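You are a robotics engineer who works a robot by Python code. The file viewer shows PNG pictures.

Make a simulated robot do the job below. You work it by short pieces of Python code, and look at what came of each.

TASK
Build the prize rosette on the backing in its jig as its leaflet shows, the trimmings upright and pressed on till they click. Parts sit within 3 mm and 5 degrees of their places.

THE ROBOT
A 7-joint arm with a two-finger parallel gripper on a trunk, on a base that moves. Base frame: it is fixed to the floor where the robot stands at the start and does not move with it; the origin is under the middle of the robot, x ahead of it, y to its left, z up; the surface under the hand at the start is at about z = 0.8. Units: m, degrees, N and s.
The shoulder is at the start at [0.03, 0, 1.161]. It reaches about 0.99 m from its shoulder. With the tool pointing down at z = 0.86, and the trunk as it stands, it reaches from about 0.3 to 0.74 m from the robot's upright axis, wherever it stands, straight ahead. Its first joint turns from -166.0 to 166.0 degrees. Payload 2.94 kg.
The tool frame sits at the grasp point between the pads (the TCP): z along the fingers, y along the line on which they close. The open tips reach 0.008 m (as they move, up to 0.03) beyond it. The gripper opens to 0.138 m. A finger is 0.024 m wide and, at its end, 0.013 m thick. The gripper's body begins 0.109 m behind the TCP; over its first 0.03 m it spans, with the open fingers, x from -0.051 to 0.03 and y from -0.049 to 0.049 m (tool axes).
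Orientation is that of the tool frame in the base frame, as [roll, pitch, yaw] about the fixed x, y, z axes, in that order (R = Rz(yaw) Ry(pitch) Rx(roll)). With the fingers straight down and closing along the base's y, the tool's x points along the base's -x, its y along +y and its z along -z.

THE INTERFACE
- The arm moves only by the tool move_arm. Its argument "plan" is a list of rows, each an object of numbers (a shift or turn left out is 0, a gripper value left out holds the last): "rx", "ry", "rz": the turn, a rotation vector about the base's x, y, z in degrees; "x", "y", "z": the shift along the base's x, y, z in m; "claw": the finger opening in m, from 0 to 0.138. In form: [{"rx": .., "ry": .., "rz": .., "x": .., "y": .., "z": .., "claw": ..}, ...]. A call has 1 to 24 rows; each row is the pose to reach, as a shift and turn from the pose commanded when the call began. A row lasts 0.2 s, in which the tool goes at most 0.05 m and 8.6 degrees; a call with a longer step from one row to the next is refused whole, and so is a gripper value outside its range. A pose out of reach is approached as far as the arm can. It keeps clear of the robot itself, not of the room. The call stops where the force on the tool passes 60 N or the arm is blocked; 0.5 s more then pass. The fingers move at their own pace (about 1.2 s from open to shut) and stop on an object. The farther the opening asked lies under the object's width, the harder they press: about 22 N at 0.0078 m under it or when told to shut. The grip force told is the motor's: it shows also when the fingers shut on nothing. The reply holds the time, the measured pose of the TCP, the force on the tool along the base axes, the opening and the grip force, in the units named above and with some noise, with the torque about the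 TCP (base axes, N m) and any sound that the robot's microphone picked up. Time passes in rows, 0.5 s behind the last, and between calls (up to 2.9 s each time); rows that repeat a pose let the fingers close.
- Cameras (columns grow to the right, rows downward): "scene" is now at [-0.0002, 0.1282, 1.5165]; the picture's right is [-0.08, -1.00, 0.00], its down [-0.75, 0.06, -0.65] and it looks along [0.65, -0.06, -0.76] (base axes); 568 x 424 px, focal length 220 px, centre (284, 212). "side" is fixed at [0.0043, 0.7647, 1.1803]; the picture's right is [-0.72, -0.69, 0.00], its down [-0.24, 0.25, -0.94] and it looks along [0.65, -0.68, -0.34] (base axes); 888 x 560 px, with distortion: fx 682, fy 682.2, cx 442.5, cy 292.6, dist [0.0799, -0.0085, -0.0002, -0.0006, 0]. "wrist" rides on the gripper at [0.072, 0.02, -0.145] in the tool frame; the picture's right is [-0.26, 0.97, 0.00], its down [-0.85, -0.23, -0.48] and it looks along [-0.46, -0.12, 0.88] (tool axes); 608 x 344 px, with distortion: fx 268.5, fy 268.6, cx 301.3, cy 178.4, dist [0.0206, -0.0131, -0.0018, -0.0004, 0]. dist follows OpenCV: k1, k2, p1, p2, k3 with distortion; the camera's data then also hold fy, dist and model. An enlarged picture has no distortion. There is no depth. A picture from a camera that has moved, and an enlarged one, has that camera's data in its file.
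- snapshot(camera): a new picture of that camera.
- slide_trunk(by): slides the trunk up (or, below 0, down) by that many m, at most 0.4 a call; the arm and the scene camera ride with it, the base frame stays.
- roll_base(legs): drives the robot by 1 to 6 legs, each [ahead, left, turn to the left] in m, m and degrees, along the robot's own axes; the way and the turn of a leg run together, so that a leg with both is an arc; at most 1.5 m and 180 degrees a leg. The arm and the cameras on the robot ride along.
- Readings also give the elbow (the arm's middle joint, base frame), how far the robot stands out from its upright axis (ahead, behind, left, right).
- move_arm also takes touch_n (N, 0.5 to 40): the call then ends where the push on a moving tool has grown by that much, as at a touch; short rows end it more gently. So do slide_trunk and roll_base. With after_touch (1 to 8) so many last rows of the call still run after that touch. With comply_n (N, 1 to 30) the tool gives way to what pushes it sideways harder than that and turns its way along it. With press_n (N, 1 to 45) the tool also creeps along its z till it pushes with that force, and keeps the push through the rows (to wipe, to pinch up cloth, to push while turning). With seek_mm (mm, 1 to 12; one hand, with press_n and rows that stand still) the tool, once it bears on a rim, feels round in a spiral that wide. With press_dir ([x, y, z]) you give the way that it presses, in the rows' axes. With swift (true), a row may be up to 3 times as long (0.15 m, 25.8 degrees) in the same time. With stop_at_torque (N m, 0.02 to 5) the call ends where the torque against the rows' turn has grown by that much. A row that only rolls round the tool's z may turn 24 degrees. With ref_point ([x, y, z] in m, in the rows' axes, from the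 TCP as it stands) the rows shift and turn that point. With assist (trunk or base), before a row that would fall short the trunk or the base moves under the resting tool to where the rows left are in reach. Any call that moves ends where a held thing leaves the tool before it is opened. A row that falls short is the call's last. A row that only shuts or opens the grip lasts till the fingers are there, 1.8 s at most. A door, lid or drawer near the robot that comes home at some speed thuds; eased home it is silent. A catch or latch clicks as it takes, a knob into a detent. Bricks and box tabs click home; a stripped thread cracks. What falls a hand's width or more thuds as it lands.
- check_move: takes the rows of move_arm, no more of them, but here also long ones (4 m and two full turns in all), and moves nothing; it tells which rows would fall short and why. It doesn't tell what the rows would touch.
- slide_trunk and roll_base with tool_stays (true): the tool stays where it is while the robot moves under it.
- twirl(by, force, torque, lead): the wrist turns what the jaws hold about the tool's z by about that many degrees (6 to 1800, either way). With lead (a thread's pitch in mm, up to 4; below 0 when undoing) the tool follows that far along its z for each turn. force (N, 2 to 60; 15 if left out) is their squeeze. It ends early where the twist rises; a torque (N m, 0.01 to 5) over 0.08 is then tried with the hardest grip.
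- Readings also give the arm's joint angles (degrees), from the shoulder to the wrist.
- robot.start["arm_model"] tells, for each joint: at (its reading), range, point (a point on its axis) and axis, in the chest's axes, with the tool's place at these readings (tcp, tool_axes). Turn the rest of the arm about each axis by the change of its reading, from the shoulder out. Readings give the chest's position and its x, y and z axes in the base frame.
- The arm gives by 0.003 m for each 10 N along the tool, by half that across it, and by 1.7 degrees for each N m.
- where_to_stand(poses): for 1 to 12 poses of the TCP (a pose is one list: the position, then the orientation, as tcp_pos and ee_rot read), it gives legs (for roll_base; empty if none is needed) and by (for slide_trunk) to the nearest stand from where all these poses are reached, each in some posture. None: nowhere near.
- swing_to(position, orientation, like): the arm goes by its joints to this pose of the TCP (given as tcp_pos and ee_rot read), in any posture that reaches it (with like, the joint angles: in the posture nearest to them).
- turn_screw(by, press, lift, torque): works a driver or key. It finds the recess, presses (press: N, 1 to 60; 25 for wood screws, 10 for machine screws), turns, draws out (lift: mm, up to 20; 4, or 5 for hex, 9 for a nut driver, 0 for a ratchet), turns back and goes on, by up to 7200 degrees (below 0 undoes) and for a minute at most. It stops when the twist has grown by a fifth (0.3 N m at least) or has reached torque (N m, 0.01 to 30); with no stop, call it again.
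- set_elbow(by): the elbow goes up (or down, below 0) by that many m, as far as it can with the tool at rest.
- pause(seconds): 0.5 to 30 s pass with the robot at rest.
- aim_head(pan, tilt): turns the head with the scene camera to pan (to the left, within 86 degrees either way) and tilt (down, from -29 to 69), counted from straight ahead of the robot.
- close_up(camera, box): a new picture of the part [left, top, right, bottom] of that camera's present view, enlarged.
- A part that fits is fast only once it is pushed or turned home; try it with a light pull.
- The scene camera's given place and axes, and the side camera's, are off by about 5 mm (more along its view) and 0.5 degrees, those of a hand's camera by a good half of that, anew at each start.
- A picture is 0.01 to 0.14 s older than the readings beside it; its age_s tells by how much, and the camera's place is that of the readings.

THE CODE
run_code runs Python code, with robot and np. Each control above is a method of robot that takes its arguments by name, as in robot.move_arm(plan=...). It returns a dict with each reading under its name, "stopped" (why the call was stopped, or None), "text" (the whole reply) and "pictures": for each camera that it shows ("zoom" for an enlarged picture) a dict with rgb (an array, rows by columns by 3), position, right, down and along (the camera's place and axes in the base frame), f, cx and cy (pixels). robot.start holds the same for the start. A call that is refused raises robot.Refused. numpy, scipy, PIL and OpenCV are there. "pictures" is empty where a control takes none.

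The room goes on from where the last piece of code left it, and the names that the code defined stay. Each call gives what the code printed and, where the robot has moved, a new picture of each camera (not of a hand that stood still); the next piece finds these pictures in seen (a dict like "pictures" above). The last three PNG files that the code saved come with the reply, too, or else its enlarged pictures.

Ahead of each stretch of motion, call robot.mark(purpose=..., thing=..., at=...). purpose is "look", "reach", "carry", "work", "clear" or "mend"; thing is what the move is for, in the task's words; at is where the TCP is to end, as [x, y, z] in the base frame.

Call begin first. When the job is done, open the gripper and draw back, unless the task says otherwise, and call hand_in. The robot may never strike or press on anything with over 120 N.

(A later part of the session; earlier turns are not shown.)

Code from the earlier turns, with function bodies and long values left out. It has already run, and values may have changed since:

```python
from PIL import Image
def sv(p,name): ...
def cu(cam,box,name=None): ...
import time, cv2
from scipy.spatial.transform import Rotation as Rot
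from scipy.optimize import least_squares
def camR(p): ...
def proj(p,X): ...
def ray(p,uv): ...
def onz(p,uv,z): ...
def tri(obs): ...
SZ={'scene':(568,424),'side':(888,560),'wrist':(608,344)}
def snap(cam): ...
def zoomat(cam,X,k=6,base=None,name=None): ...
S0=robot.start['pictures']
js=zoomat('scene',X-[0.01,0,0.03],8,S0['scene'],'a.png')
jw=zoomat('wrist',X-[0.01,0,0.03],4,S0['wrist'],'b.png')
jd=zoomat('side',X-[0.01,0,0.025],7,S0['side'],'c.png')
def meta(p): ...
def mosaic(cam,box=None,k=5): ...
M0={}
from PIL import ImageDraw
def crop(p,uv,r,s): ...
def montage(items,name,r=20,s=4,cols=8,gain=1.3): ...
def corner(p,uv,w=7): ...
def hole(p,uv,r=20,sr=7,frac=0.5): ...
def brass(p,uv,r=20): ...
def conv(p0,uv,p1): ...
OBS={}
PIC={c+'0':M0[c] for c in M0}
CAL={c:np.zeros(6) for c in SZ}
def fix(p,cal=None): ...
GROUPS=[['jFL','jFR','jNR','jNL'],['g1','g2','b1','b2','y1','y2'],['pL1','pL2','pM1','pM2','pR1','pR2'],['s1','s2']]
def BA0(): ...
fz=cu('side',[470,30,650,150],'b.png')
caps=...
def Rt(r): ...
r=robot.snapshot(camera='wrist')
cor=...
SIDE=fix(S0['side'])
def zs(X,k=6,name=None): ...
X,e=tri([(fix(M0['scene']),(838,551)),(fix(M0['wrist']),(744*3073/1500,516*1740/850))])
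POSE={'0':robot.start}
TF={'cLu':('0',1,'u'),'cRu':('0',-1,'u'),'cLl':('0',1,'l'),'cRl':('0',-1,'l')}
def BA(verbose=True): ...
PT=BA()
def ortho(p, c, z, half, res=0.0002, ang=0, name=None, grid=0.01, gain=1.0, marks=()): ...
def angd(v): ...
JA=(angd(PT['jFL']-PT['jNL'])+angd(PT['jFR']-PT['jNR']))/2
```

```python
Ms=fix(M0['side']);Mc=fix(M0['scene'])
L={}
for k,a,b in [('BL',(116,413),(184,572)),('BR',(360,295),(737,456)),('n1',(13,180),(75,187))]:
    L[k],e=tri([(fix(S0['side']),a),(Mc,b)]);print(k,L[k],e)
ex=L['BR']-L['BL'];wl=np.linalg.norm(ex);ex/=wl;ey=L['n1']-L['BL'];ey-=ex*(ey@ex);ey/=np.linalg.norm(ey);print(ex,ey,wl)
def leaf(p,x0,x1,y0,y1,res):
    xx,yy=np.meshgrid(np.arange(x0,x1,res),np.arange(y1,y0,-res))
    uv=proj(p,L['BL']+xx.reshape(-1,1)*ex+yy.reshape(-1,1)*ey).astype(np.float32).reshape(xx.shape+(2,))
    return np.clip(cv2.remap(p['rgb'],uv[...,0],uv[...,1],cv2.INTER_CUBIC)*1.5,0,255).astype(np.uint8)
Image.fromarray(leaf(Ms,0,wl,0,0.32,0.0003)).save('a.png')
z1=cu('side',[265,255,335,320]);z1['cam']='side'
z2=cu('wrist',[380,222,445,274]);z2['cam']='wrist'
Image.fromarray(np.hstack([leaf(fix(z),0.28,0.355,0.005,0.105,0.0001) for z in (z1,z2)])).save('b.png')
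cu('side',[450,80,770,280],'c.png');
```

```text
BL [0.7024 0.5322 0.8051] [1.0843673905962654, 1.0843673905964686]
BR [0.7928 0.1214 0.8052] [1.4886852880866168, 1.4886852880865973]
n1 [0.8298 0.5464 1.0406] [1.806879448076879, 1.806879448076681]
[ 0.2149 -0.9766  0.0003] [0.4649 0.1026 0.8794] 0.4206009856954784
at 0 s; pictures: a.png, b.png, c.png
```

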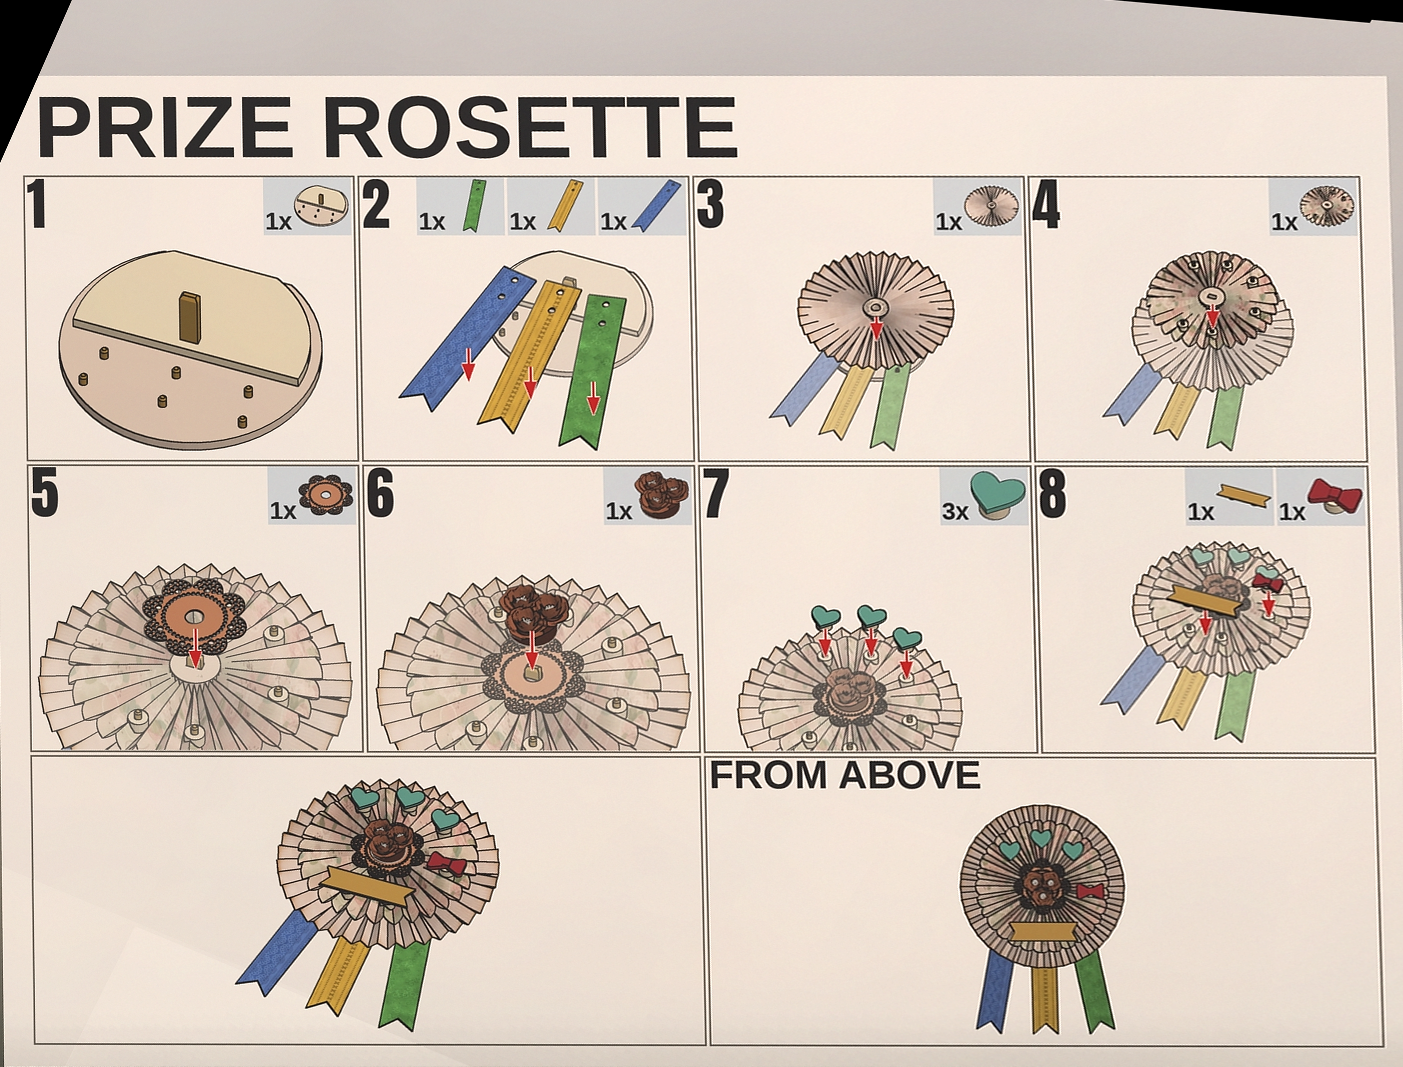

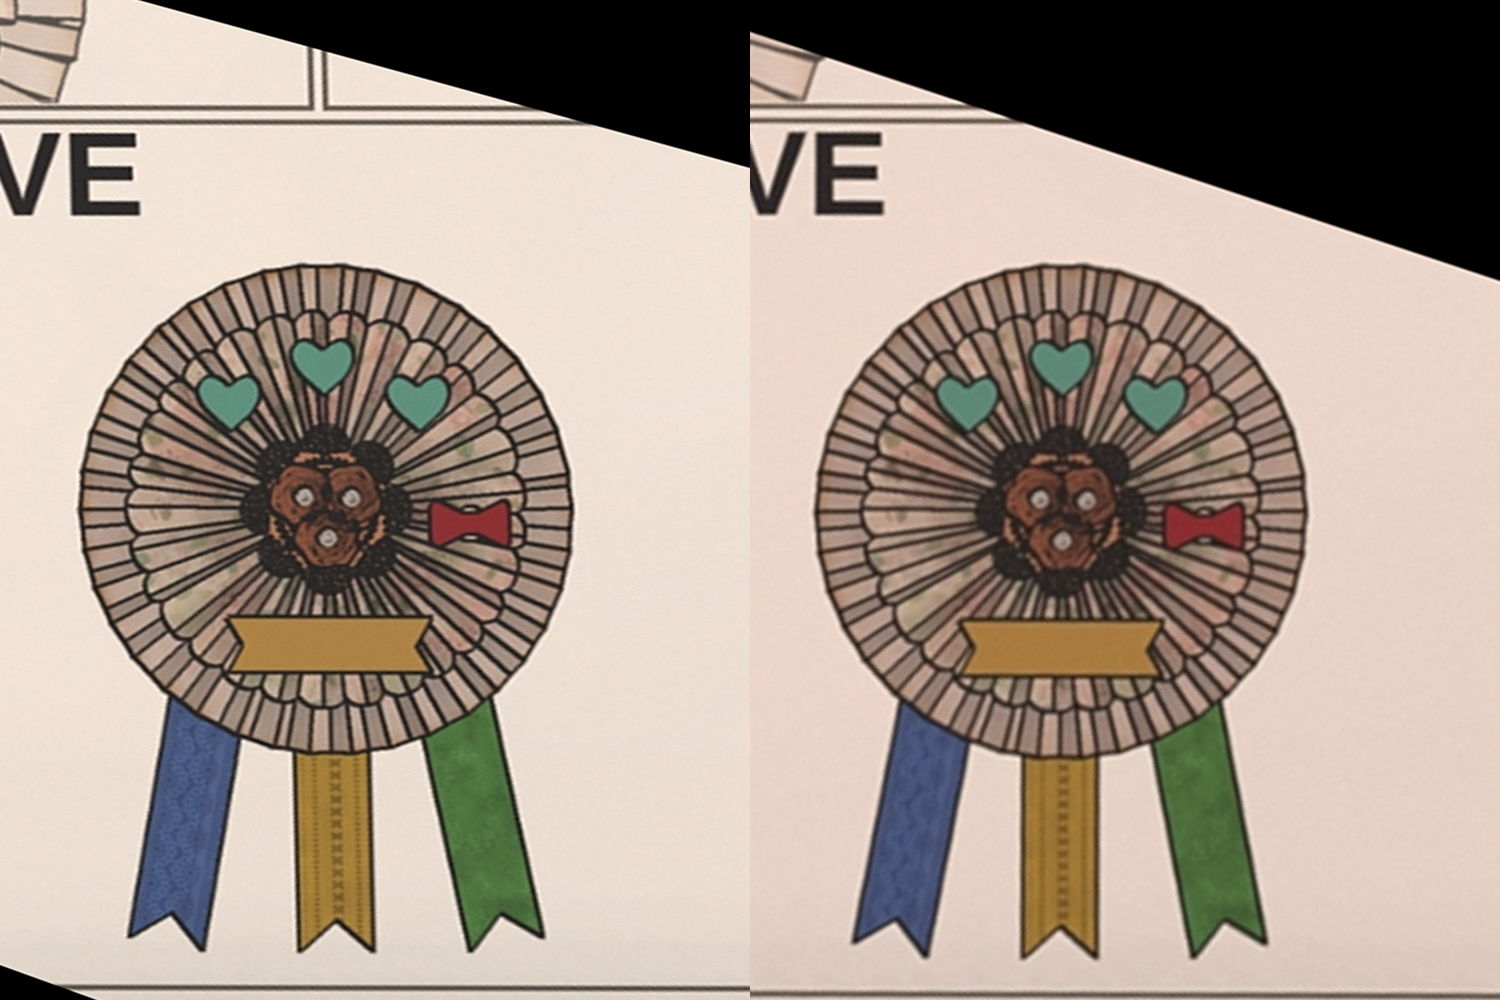

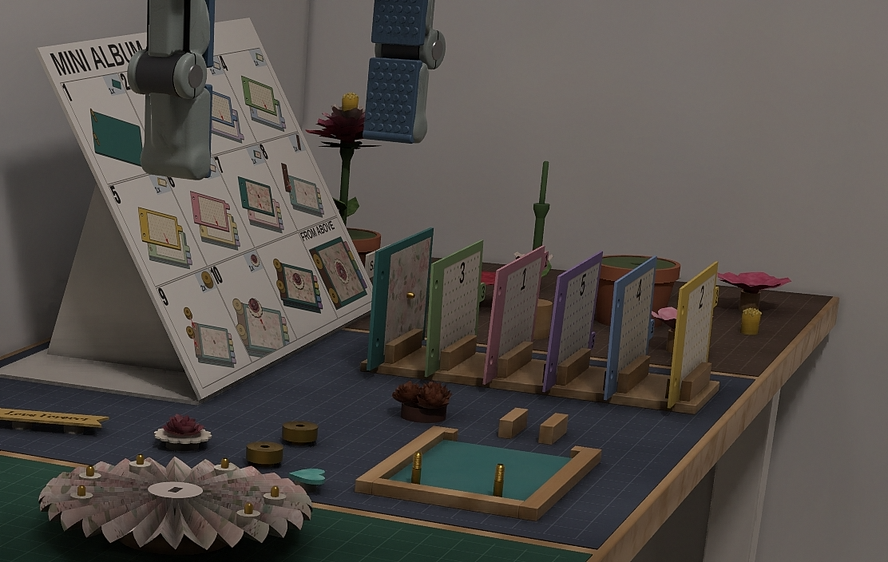

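```python
from scipy.spatial.transform import Slerp
def Rz(a): return Rot.from_euler('z',a,degrees=True).as_matrix()
RD=np.diag([-1.,1,-1])
def Rdown(a): return Rz(a)@RD
def U(a): return np.array([np.cos(np.radians(a)),np.sin(np.radians(a)),0])
Z=np.array([0,0,1.])
def Rside(az,pitch,s):
    # fingers point along azimuth az, pitched down; s=+1: camera to the left of the hand, -1: to the right
    z=U(az)*np.cos(np.radians(pitch))-Z*np.sin(np.radians(pitch));x=s*U(az+90);return np.c_[x,np.cross(z,x),z]
def eul(R): return list(Rot.from_matrix(R).as_euler('xyz',degrees=True))
ST=dict(p=np.array([0.4560,0.1083,1.0898]),R=RD.copy(),r=robot.start)
def show(r):
    print('t',r['time'],'stopped',r['stopped'],'tcp',r['tcp_pos'],'rot',r['ee_rot'],'F',r['force'],'T',r['torque'],'gap',r['finger_gap'],'gf',r['gripper_force'],'q',r['joint angles'])
    for l in r['text'].split('\n'):
        if not l.startswith(('time','tcp_pos','ee_rot','force:','torque','finger_gap','gripper_force','joint angles','elbow','trunk travel','robot x','stands out','chest','head pan')): print('  >',l)
def path_rows(wps,v=0.04,w=7.0,blend=0.025,nmin=2):
    # wps: list of (pos,R[,claw]); rounded corners, eased start and end
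    P=[ST['p']]+[np.array(x[0],float) for x in wps];Rs=Rot.from_matrix([ST['R']]+[x[1] for x in wps])
    d=[max(np.linalg.norm(P[i+1]-P[i])/v,np.degrees((Rs[i+1]*Rs[i].inv()).magnitude())/w,1e-3) for i in range(len(wps))]
    s=np.r_[0,np.cumsum(d)];sl=Slerp(s,Rs);P=np.array(P);b=blend/v
    def at(t):
        h=min(b,t,s[-1]-t);tt=np.clip(t+h*np.linspace(-1,1,11),0,s[-1])
        return np.array([np.interp(tt,s,P[:,k]).mean() for k in range(3)]),sl(tt).mean()
    n=nmin
    while True:
        k=np.arange(n);sp=np.minimum(1,np.minimum((k+.8)/2.5,(n-k-.4)/3))
        if sp.sum()>=s[-1]: break
        n+=1
    ts=np.minimum(np.cumsum(sp)/sp.sum()*s[-1],s[-1]);out=[]
    for t in ts:
        p,R=at(t);i=min(np.searchsorted(s,t-1e-9)-1,len(wps)-1);cl=[x[2] for x in wps[:i+1] if len(x)>2 and x[2] is not None]
        out.append((p,R.as_matrix(),cl[-1] if cl else None))
    return out
def rel(rows):
    plan=[]
    for p,R,c in rows:
        d=np.array(p)-ST['p'];rv=Rot.from_matrix(R@ST['R'].T).as_rotvec(degrees=True)
        row=dict(x=float(d[0]),y=float(d[1]),z=float(d[2]),rx=float(rv[0]),ry=float(rv[1]),rz=float(rv[2]))
        row={k:round(x,6) for k,x in row.items()}
        if c is not None: row['claw']=float(c)
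        plan.append(row)
    return plan
def run(rows,**kw):
    for i in range(0,len(rows),24):
        ch=rows[i:i+24];r=robot.move_arm(plan=rel(ch),**kw);ST['r']=r
        if r['stopped'] or 'press_n' in kw or 'comply_n' in kw:
            ST['p']=np.array(r['tcp_pos']);ST['R']=ch[-1][1] if np.degrees(Rot.from_matrix(Rt(r)@ch[-1][1].T).magnitude())<1 else Rt(r);break
        ST['p'],ST['R']=np.array(ch[-1][0]),ch[-1][1]
    show(r);print('  err mm',(np.array(r['tcp_pos'])-ST['p'])*1000,'deg',Rot.from_matrix(Rt(r)@ST['R'].T).as_rotvec(degrees=True))
    return r
def go(wps,v=0.04,w=7.0,blend=0.025,nmin=2,**kw): return run(path_rows(wps,v,w,blend,nmin),**kw)
def chk(wps):
    r=robot.check_move(plan=rel([(x[0],x[1],None) for x in wps]));print(r['text']);return r
def grip(c): return run([(ST['p'],ST['R'],c)])
# ribbons from the side map
_,tow=ortho(Ms,(0.48,0.43),PT['g1'][2],(0.1,0.1),0.0002,JA)
RIB={}
for k,a,b in [('g',(255.8,99),(242.5,973)),('b',(496,126),(496,1000)),('y',(766,126),(766,1000))]:
    A,B=tow([a,b]);an=angd(A-B);RIB[k]=dict(ang=an,grasp=(PT[k+'1']+PT[k+'2'])/2-U(an)*0.063);print(k,RIB[k],angd(PT[k+'1']-PT[k+'2']))
for k in 'LMR': print(k,angd(PT['p'+k+'1']-PT['p'+k+'2'])-JA,np.linalg.norm(PT['p'+k+'1']-PT['p'+k+'2']))
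jd['cam']='side';js['cam']='scene';jw['cam']='wrist'
POST,e=tri([(fix(jd),(362,118)),(fix(js),(278.5,154.5)),(fix(jw),(346,242.5))]);print('post top',POST,e)
chk([(RIB['g']['grasp']+Z*0.05,Rdown(RIB['g']['ang']))])
for s in (1,-1):
    pose=lambda p,R:list(map(float,p))+list(map(float,eul(R)))
    a=pose(PT['D1']-U(8)*0.118+Z*0.005,Rside(8,20,s));b=pose(POST-U(JA)*0.118-Z*0.01,Rside(JA,0,s));c=pose(PT['D2']-U(JA)*0.1,Rside(JA,15,s))
    for q in ([a],[b],[c],[a,b,c]): print(s,robot.where_to_stand(poses=q)['text'])
```

```text
g {'ang': 11.670269339097917, 'grasp': array([0.4664, 0.4784, 0.8154])} 11.54985630328229
b {'ang': 12.542094344310282, 'grasp': array([0.4717, 0.4292, 0.8154])} 12.503575490271755
y {'ang': 12.542094344310291, 'grasp': array([0.4835, 0.3765, 0.8154])} 12.630391170034466
L -11.217187864621437 0.02217939855512939
M -0.12341764762314611 0.022005950441616517
R 10.999922899067581 0.021983651525976075
post top [0.6147 0.2518 0.8477] [0.17586128098624693, 0.3996354118188826, 0.4748103371327151]
every row is in reach
1 legs: []
by: 0.0
1 legs: []
by: 0.0
1 legs: []
by: 0.0
1 legs: []
by: 0.0
-1 legs: []
by: 0.0
-1 legs: []
by: 0.0
-1 legs: []
by: 0.0
-1 legs: []
by: 0.0
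at 0 s; pictures: scene, wrist, side
```

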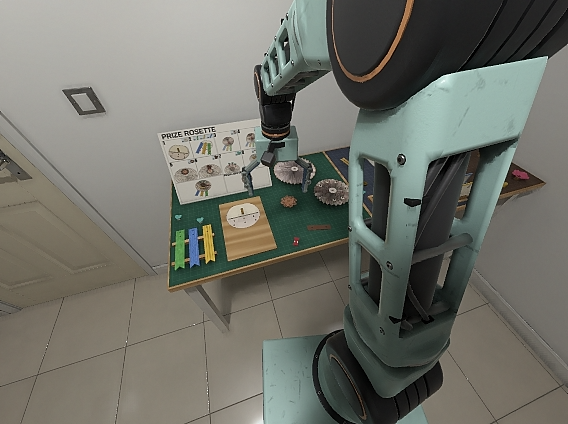

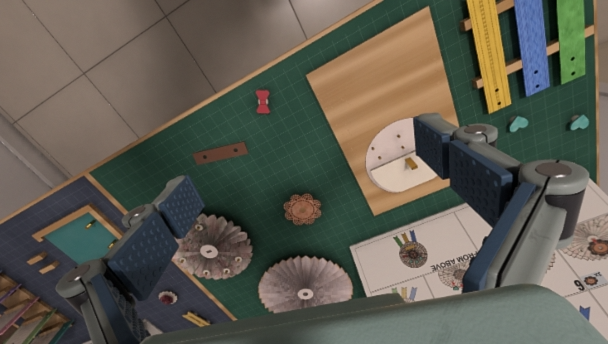

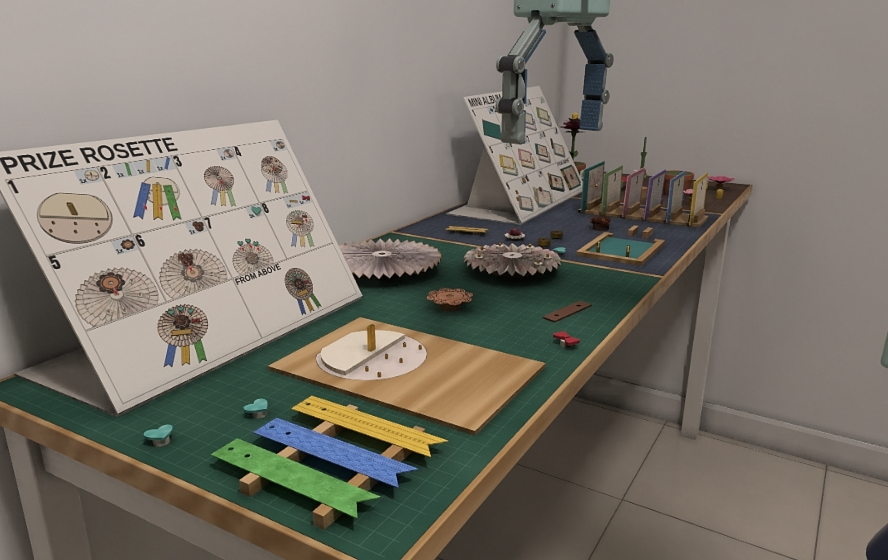

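```python
g=RIB['g'];tp=np.r_[g['grasp'][:2],0.862]
robot.mark(purpose='reach',thing='green ribbon',at=[float(tp[0]),float(tp[1]),0.841])
ST['p']=np.array([0.4558,0.1081,1.0896])
r=go([(tp+Z*0.06,Rdown(g['ang']),0.037),(tp,Rdown(g['ang']))],blend=0.05)
print(r['text'])
```

```text
t 3.5 stopped None tcp [0.4658, 0.4773, 0.8608] rot [-180.0, -0.1, -168.3] F [0.9, -0.8, -1.1] T [-0.02, -0.01, -0.01] gap 0.0371 gf 0.0 q [-47.0, 62.7, 1.3, 60.4, -1.3, 56.9, 36.7]
  > joints allow a turn about the tool's z of: [160.0, -230.0]
  err mm [-0.5934 -1.1301 -1.2   ] deg [-0.0203  0.0979  0.0297]
time: 3.5
tcp_pos: [0.4658, 0.4773, 0.8608]
ee_rot: [-180.0, -0.1, -168.3]
force: [0.9, -0.8, -1.1]
torque: [-0.02, -0.01, -0.01]
finger_gap: 0.0371
gripper_force: 0.0
joint angles: [-47.0, 62.7, 1.3, 60.4, -1.3, 56.9, 36.7]
elbow: [0.2592, 0.2485, 1.2975]
joints allow a turn about the tool's z of: [160.0, -230.0]
trunk travel left (down, up): [-0.381, 0.073]
robot x, y, heading: [-0.0014, 0.0006, -0.1]
stands out: [0.519, 0.283, 0.531, 0.283]
chest position: [0.0001, 0.0009, 1.1617]
chest axes: [[1.0, 0.0, 0.0], [0.0, 1.0, -0.0001], [0.0, 0.0001, 1.0]]
head pan, tilt: [-4.8, 49.2]
at 3 s; pictures: scene, wrist, side
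```

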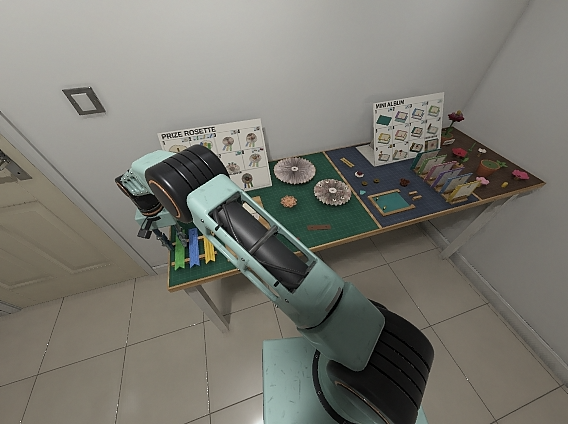

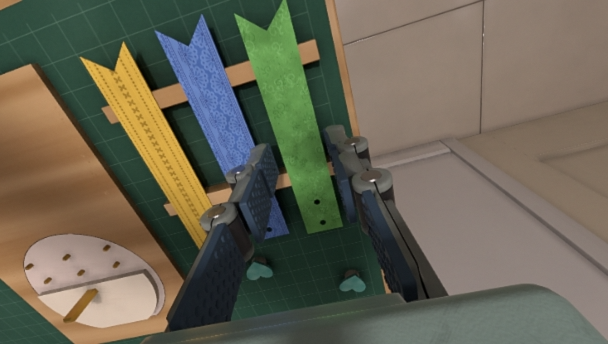

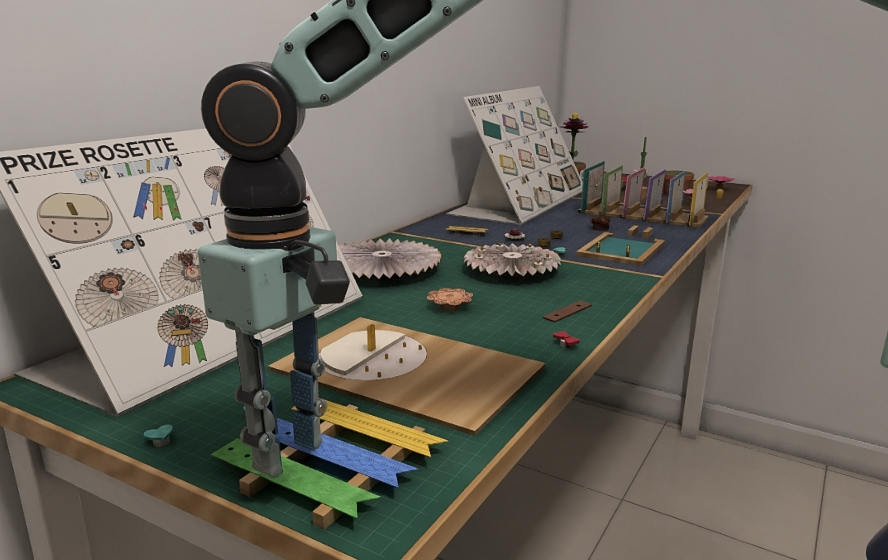

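```python
POSE['1']=ST['r']
PIC['scene1']=mosaic('scene',[300,120,450,240],6)
PIC['wrist1']=mosaic('wrist',[0,0,420,344],4)
def zc(cam,box,name=None):
    p=cu(cam,box,name);p['cam']=cam;return p
PIC['side1']=zc('side',[200,380,360,480])
Image.fromarray(PIC['side1']['rgb']).resize((1776,1124),Image.BICUBIC).save('a.png')
sv(PIC['scene1'],'c.png')
def addobs(pk,names,r=30):
    it=[];p=PIC[pk]
    for k in names:
        uv=proj(fix(p),PT[k])[0]
        q=corner(p,uv) if k[0]=='j' else brass(p,uv,r) if k[0] in 'pq' else hole(p,uv,r)
        OBS[(k,pk)]=np.array(q,float);it.append((k,p,q));print(k,q-uv,end='; ')
    return it
it=addobs('wrist1',['g1','g2','b1','pL1','pL2','pM1','pM2','pR1','pR2','jNL'])
montage(it,'b.png',r=25,s=4,cols=5)
```

```text
g1 [0.0372 1.2687]; g2 [0.3813 1.883 ]; b1 [-15.0703  -2.7391]; pL1 [ 4.33   -2.8499]; pL2 [ 4.7784 -1.8771]; pM1 [ 5.0998 -3.2733]; pM2 [ 5.4513 -2.8898]; pR1 [ 5.318  -3.5743]; pR2 [ 5.9825 -3.6219]; jNL [-0. -0.];
at 3 s; pictures: a.png, c.png, b.png
```

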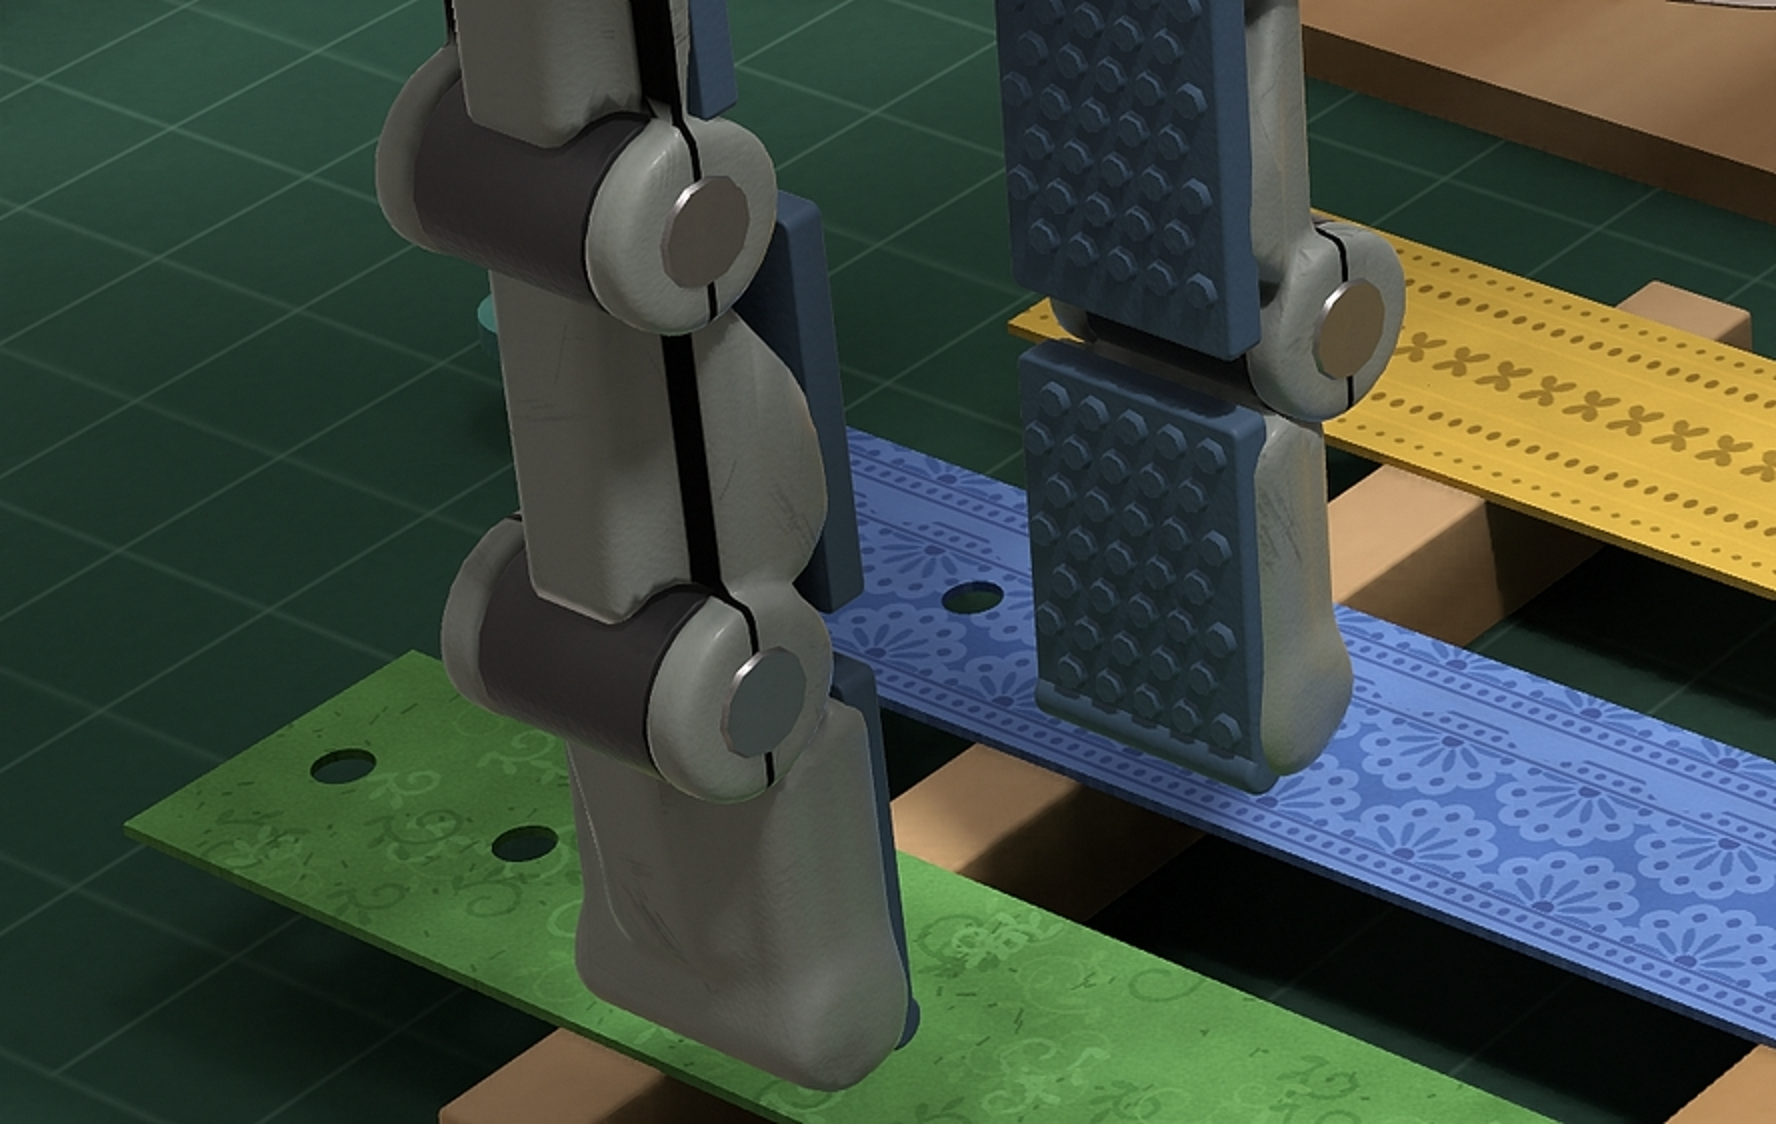

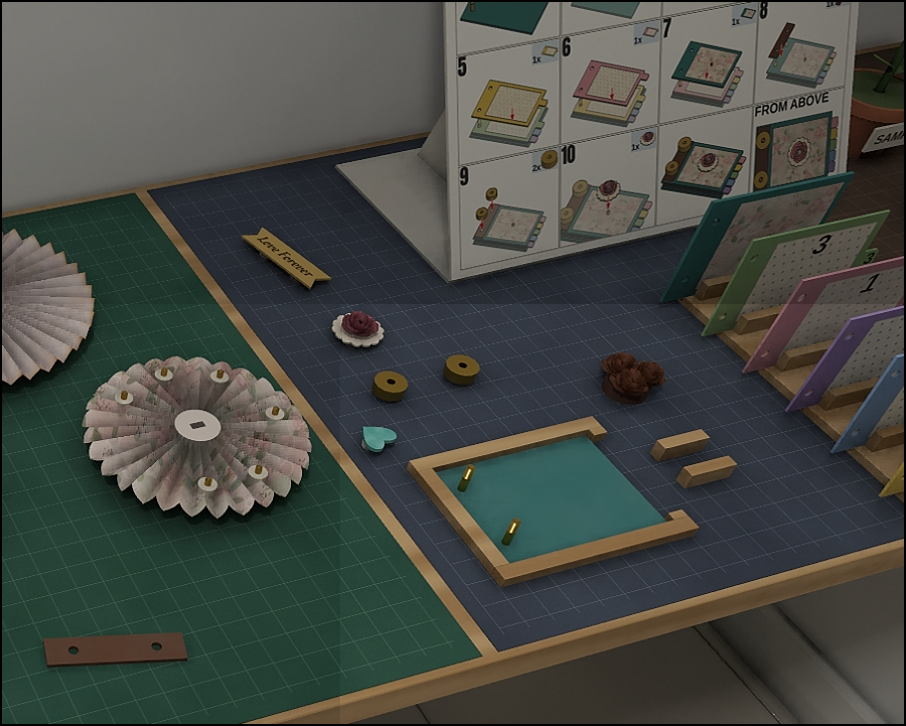

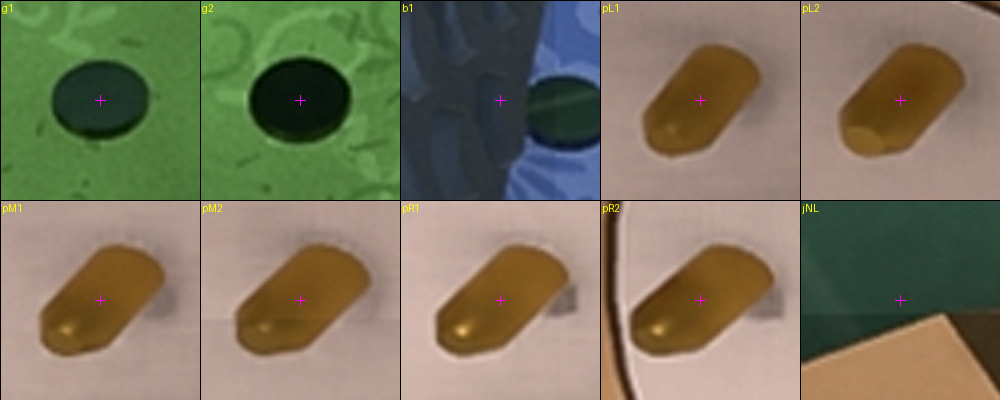

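```python
del OBS[('b1','wrist1')];OBS[('jNL','wrist1')]+=[11.2,3.3]
w1=PIC['wrist1']
cw={k:conv(seen['wrist'],v,w1) for k,v in {'cLu1':(373,176),'cLl1':(356,142),'cRl1':(238,171),'cRu1':(217,212)}.items()}
montage([(k,w1,v) for k,v in cw.items()],'a.png',r=50,s=4,gain=1.5)
print(cw)
c=conv(seen['wrist'],(300,170),w1);print(c)
Image.fromarray(np.clip(crop(w1,c,250,2)*1.5,0,255).astype(np.uint8)).save('b.png')
print(meta(seen['wrist']),meta(w1))
for k in ['0','1']:
    p=PIC['wrist'+k];r=POSE[k];print((p['position']-r['tcp_pos'])@Rt(r),camR(p)@Rt(r))
```

```text
{'cLu1': array([1498.5074,  703.2293]), 'cLl1': array([1430.3734,  567.127 ]), 'cRl1': array([957.9234, 683.2345]), 'cRu1': array([874.0376, 847.4091])}
[1206.14    679.0601]
{'position': array([0.3924, 0.4831, 1.0065]), 'right': array([ 0.0647,  0.9979, -0.0003]), 'down': array([ 0.8784, -0.0569,  0.4747]), 'along': array([ 0.4736, -0.0309, -0.8802]), 'f': 268.5, 'cx': 301.3, 'cy': 178.4, 'fy': 268.6, 'dist': array([ 0.0206, -0.0131, -0.0018, -0.0004,  0.    ]), 'model': 'radial', 'age_s': 0.097} {'f': 1076.5733333333335, 'cx': 1211.2718825821862, 'cy': 712.7936921872555, 'cam': 'wrist', 'position': array([0.3924, 0.4831, 1.0065]), 'right': array([ 0.0647,  0.9979, -0.0003]), 'down': array([ 0.8784, -0.0569,  0.4747]), 'along': array([ 0.4736, -0.0309, -0.8802]), 'sd': array([0., 0., 0.]), 'n': 15}
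[ 0.0722  0.0185 -0.1457] [[-0.2612  0.9653 -0.0002]
 [-0.8489 -0.2298 -0.476 ]
 [-0.4594 -0.1242  0.8795]]
[ 0.071   0.0206 -0.1456] [[-0.2657  0.964  -0.0002]
 [-0.8478 -0.2338 -0.4762]
 [-0.459  -0.1263  0.8794]]
at 3 s; pictures: a.png, b.png
```

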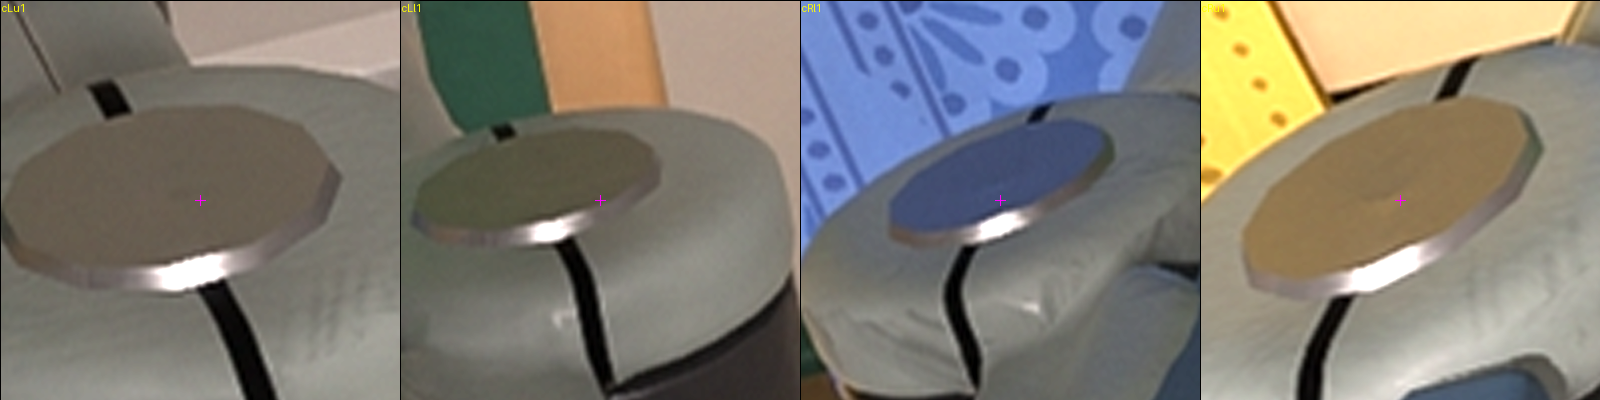

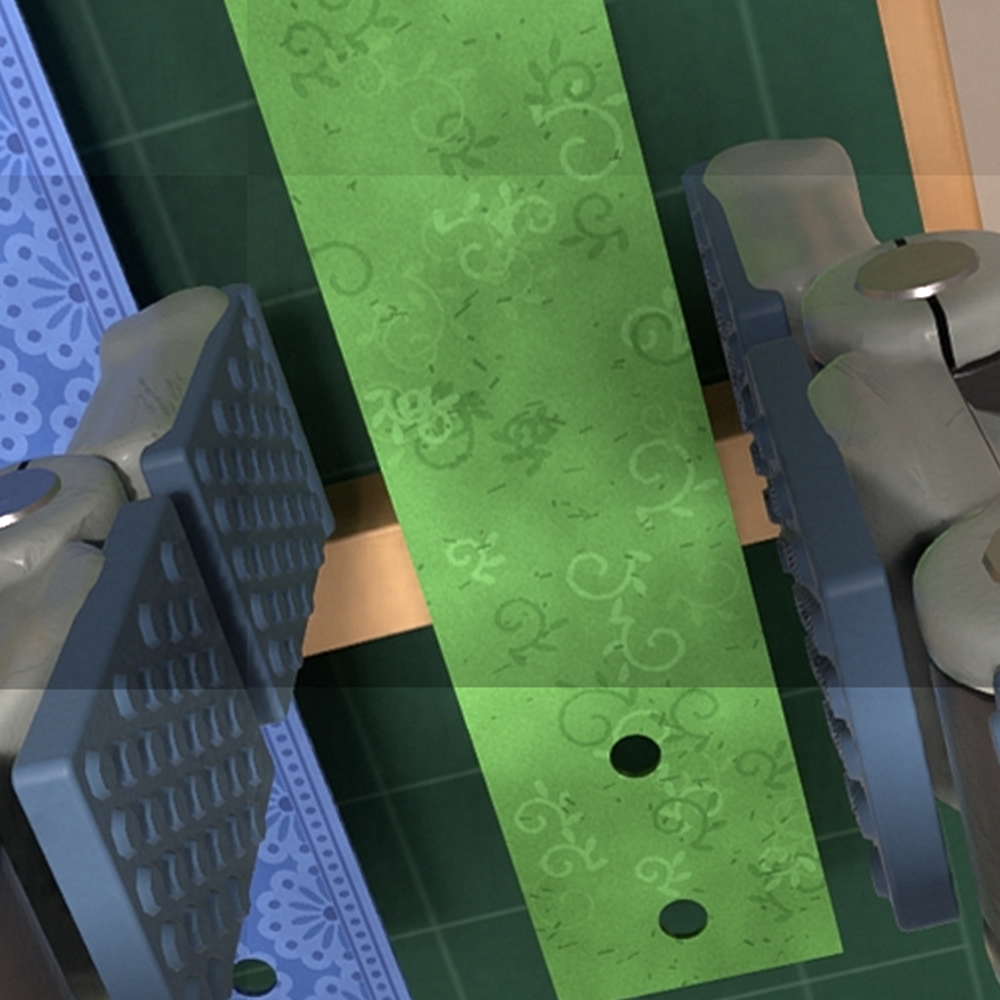

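```python
for k,d in {'cLu1':(-8,-3.5),'cLl1':(-16,-5.8),'cRl1':(-1,-6.5),'cRu1':(-3,-3)}.items(): OBS[(k,'wrist1')]=cw[k]+d
for k,v in {'cLu1':(708,232),'cLl1':(767,703),'cRl1':(1352,331)}.items(): OBS[(k,'side1')]=(np.array(v)+.5)/2-.5
TF.update({'cLl1':('1',1,'l'),'cRl1':('1',-1,'l')})
PT=BA()
for k in ['cLu1','cLl1','cRl1']: print(k,(PT[k]-POSE['1']['tcp_pos'])@Rt(POSE['1']),(PT[k]-ST['p'])@ST['R'])
for k in ['cLu','cLl','cRl']: print(k,(PT[k]-POSE['0']['tcp_pos'])@Rt(POSE['0']))
for k in ['D1','D2','pM1','jFL','g1']:print(k,PT[k])
AM=robot.start['arm_model']
def FK(q,chest=None,allj=False):
    T=np.eye(4);J=[]
    for i in range(7):
        a=np.array(AM['axis'][i]);a/=np.linalg.norm(a);p=np.array(AM['point'][i]);J.append((T[:3,:3]@p+T[:3,3],T[:3,:3]@a))
        R=Rot.from_rotvec(a*np.radians(q[i]-AM['at'][i])).as_matrix();M=np.eye(4);M[:3,:3]=R;M[:3,3]=p-R@p;T=T@M
    c=np.array(ST['r']['chest position'] if chest is None else chest)
    p=T[:3,:3]@AM['tcp']+T[:3,3]+c;R=T[:3,:3]@np.array(AM['tool_axes']).T
    return (p,R,[(x+c,a) for x,a in J]) if allj else (p,R)
p,R=FK(POSE['1']['joint angles']);print(p,eul(R))
print(meta(POSE['1']['pictures']['wrist']) if POSE['1']['pictures'] else None)
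```

```text
scene [-0.9409  2.7564 -1.546 ] [-0.3494 -0.0265 -0.2673]
side [-0.8911 -2.0018 -2.3897] [ 0.2585 -0.1195  0.1275]
wrist [1.6722 1.394  3.4523] [-0.2798  0.2334 -0.1094]
rms 0.5323192643577764 2.9629202243114157
side0 {'D1': 0.27}
scene0 {}
wrist0 {'D1': 0.34}
sidef {}
wrist1 {'g1': 0.31, 'g2': 0.31, 'cLl1': 0.27}
side1 {}
cLu1 [ 0.0127  0.0346 -0.0476] [ 0.0134  0.0336 -0.0464]
cLl1 [ 0.0127  0.0335 -0.0073] [ 0.0136  0.0325 -0.0062]
cRl1 [ 0.0128 -0.0317 -0.0071] [ 0.0136 -0.0327 -0.0059]
cLu [ 0.0138  0.0836 -0.0693]
cLl [ 0.0138  0.0826 -0.0293]
cRl [ 0.014  -0.0835 -0.0293]
D1 [0.877  0.0005 0.8299]
D2 [ 0.7056 -0.1523  0.8301]
pM1 [0.5938 0.2461 0.8076]
jFL [0.6844 0.3606 0.8049]
g1 [0.5411 0.4931 0.8137]
[0.4662 0.4797 0.862 ] [np.float64(179.93763190953655), np.float64(-0.017131928969620635), np.float64(-168.39095155699218)]
None
at 3 s; pictures: none, as the robot has not moved
```

```python
r=robot.pause(seconds=0.5);show(r);print(ST['p']);print(meta(snap('wrist')))
```

```text
t 4.0 stopped None tcp [0.4659, 0.4772, 0.8612] rot [179.9, 0.0, -168.3] F [-0.3, -0.4, -0.3] T [-0.03, -0.02, -0.01] gap 0.0371 gf 0.1 q [-47.0, 62.6, 1.3, 60.5, -1.3, 56.9, 36.7]
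  > mean force: [-0.06, 0.08, -0.46]
[0.4664 0.4784 0.862 ]
{'position': array([0.3923, 0.4829, 1.0068]), 'right': array([0.0647, 0.9979, 0.0007]), 'down': array([ 0.878 , -0.0573,  0.4752]), 'along': array([ 0.4742, -0.0302, -0.8799]), 'f': 268.5, 'cx': 301.3, 'cy': 178.4, 'fy': 268.6, 'dist': array([ 0.0206, -0.0131, -0.0018, -0.0004,  0.    ]), 'model': 'radial', 'age_s': 0.106}
at 4 s; pictures: scene, wrist, side
```

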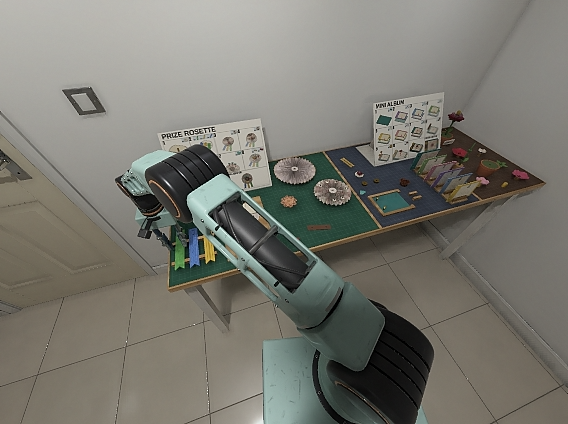

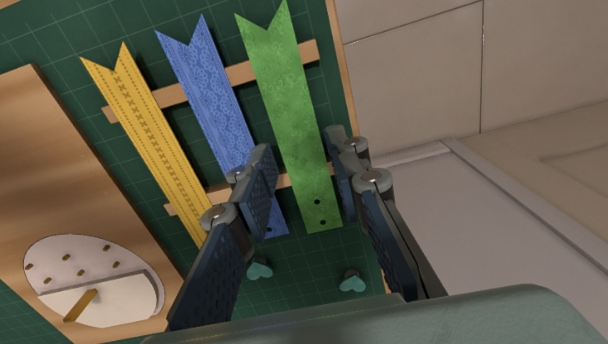

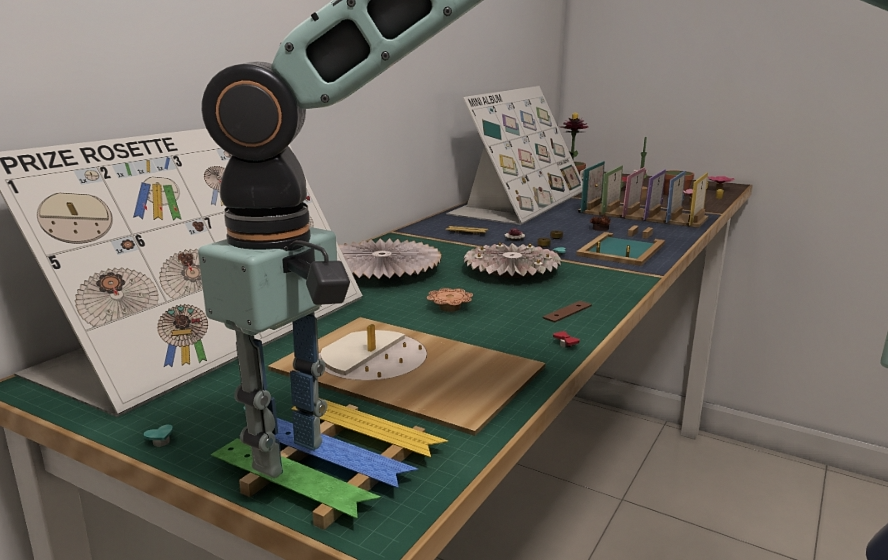

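```python
WC_p=np.array([0.072,0.02,-0.145]);WC_R=camR(PIC['wrist0'])@Rt(POSE['0'])
def ontool(p,r):
    q=dict(p);q.setdefault('given',{k:np.array(p[k]) for k in ['position','right','down','along']})
    q['position']=np.array(r['tcp_pos'])+Rt(r)@WC_p;q['right'],q['down'],q['along']=WC_R@Rt(r).T;return q
PICA=dict(PIC);CALA={k:v.copy() for k,v in CAL.items()};PTA=PT
for k in '01': PIC['wrist'+k]=ontool(PIC['wrist'+k],POSE[k])
PT=BA()
for k in ['cLu1','cLl1','cRl1']: print(k,(PT[k]-POSE['1']['tcp_pos'])@Rt(POSE['1']))
for k in ['cLu','cLl','cRl']: print(k,(PT[k]-POSE['0']['tcp_pos'])@Rt(POSE['0']))
for k in ['D1','D2','pM1','jFL','g1','s1']:print(k,PT[k])
print(np.linalg.norm(PT['jFL']-PT['jNL']),np.linalg.norm(PT['jFL']-PT['jFR']))
```

```text
scene [-1.4097  1.9623  1.8932] [-0.4261 -0.0235 -0.1528]
side [-0.5039 -1.4263  0.7156] [0.2011 0.0331 0.1713]
wrist [1.468  3.3126 4.9215] [-0.1967  0.2654 -0.0266]
rms 0.35016154594402793 1.380235348644846
side0 {}
scene0 {'jFL': 0.29, 'jNL': 0.29}
wrist0 {}
sidef {}
wrist1 {}
side1 {}
cLu1 [ 0.0114  0.0335 -0.0469]
cLl1 [ 0.0115  0.0324 -0.0069]
cRl1 [ 0.0114 -0.0325 -0.0069]
cLu [ 0.0115  0.0839 -0.0685]
cLl [ 0.0115  0.0828 -0.0286]
cRl [ 0.0113 -0.0829 -0.0286]
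D1 [0.8801 0.0012 0.8298]
D2 [ 0.709  -0.1517  0.8301]
pM1 [0.5964 0.2461 0.8073]
jFL [0.6864 0.3606 0.8047]
g1 [0.5431 0.4925 0.8131]
s1 [ 0.5287 -0.0293  0.8025]
0.28986040426522364 0.1844202665685551
at 4 s; pictures: none, as the robot has not moved
```

```python
def intool(p,r):
    q=dict(p);q['position']=(np.array(p['position'])-r['tcp_pos'])@Rt(r);q['right'],q['down'],q['along']=camR(p)@Rt(r);return q
def onplane(p,uv,n,c):
    d=ray(p,uv);o=np.array(p['position']);n=np.array(n,float);return o+d*((c-o@n)/(d@n))[:,None]
def planeview(p,O,ex,ey,hx,hy,res,gain=1.5,grid=0.005):
    nx,ny=int(hx/res),int(hy/res);jj,ii=np.meshgrid(np.arange(-nx,nx+1),np.arange(-ny,ny+1))
    X=np.array(O)+jj.reshape(-1,1)*res*np.array(ex)+ii.reshape(-1,1)*res*np.array(ey)
    uv=proj(p,X).astype(np.float32).reshape(jj.shape+(2,))
    I=Image.fromarray(np.clip(cv2.remap(p['rgb'],uv[...,0],uv[...,1],cv2.INTER_CUBIC)*float(gain),0,255).astype(np.uint8));d=ImageDraw.Draw(I);st=grid/res
    for k in range(-int(nx/st),int(nx/st)+1):
        d.text((nx+k*st+1,0),'%d'%round(k*grid*1000),fill=(255,255,0))
        for m in range(-int(ny/st),int(ny/st)+1):
            x,y=nx+k*st,ny+m*st;d.line([x-2,y,x+2,y],fill=(255,0,255));d.line([x,y-2,x,y+2],fill=(255,0,255))
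    for m in range(-int(ny/st),int(ny/st)+1): d.text((0,ny+m*st),'%d'%round(m*grid*1000),fill=(255,255,0))
    return np.array(I)
s1=intool(fix(PIC['side1']),POSE['1']);wt=intool(fix(PIC['wrist1']),POSE['1']);sf=intool(fix(fz),POSE['0'])
Image.fromarray(np.hstack([planeview(s1,(0,-0.0193,0.01),(1,0,0),(0,0,1),0.025,0.03,0.0001,2),planeview(wt,(0,-0.0193,0.01),(1,0,0),(0,0,1),0.025,0.03,0.0001,2),planeview(sf,(0,-0.0696,-0.01),(1,0,0),(0,0,1),0.025,0.03,0.0001,2)])).save('a.png')
```

```text
at 4 s; pictures: a.png
```

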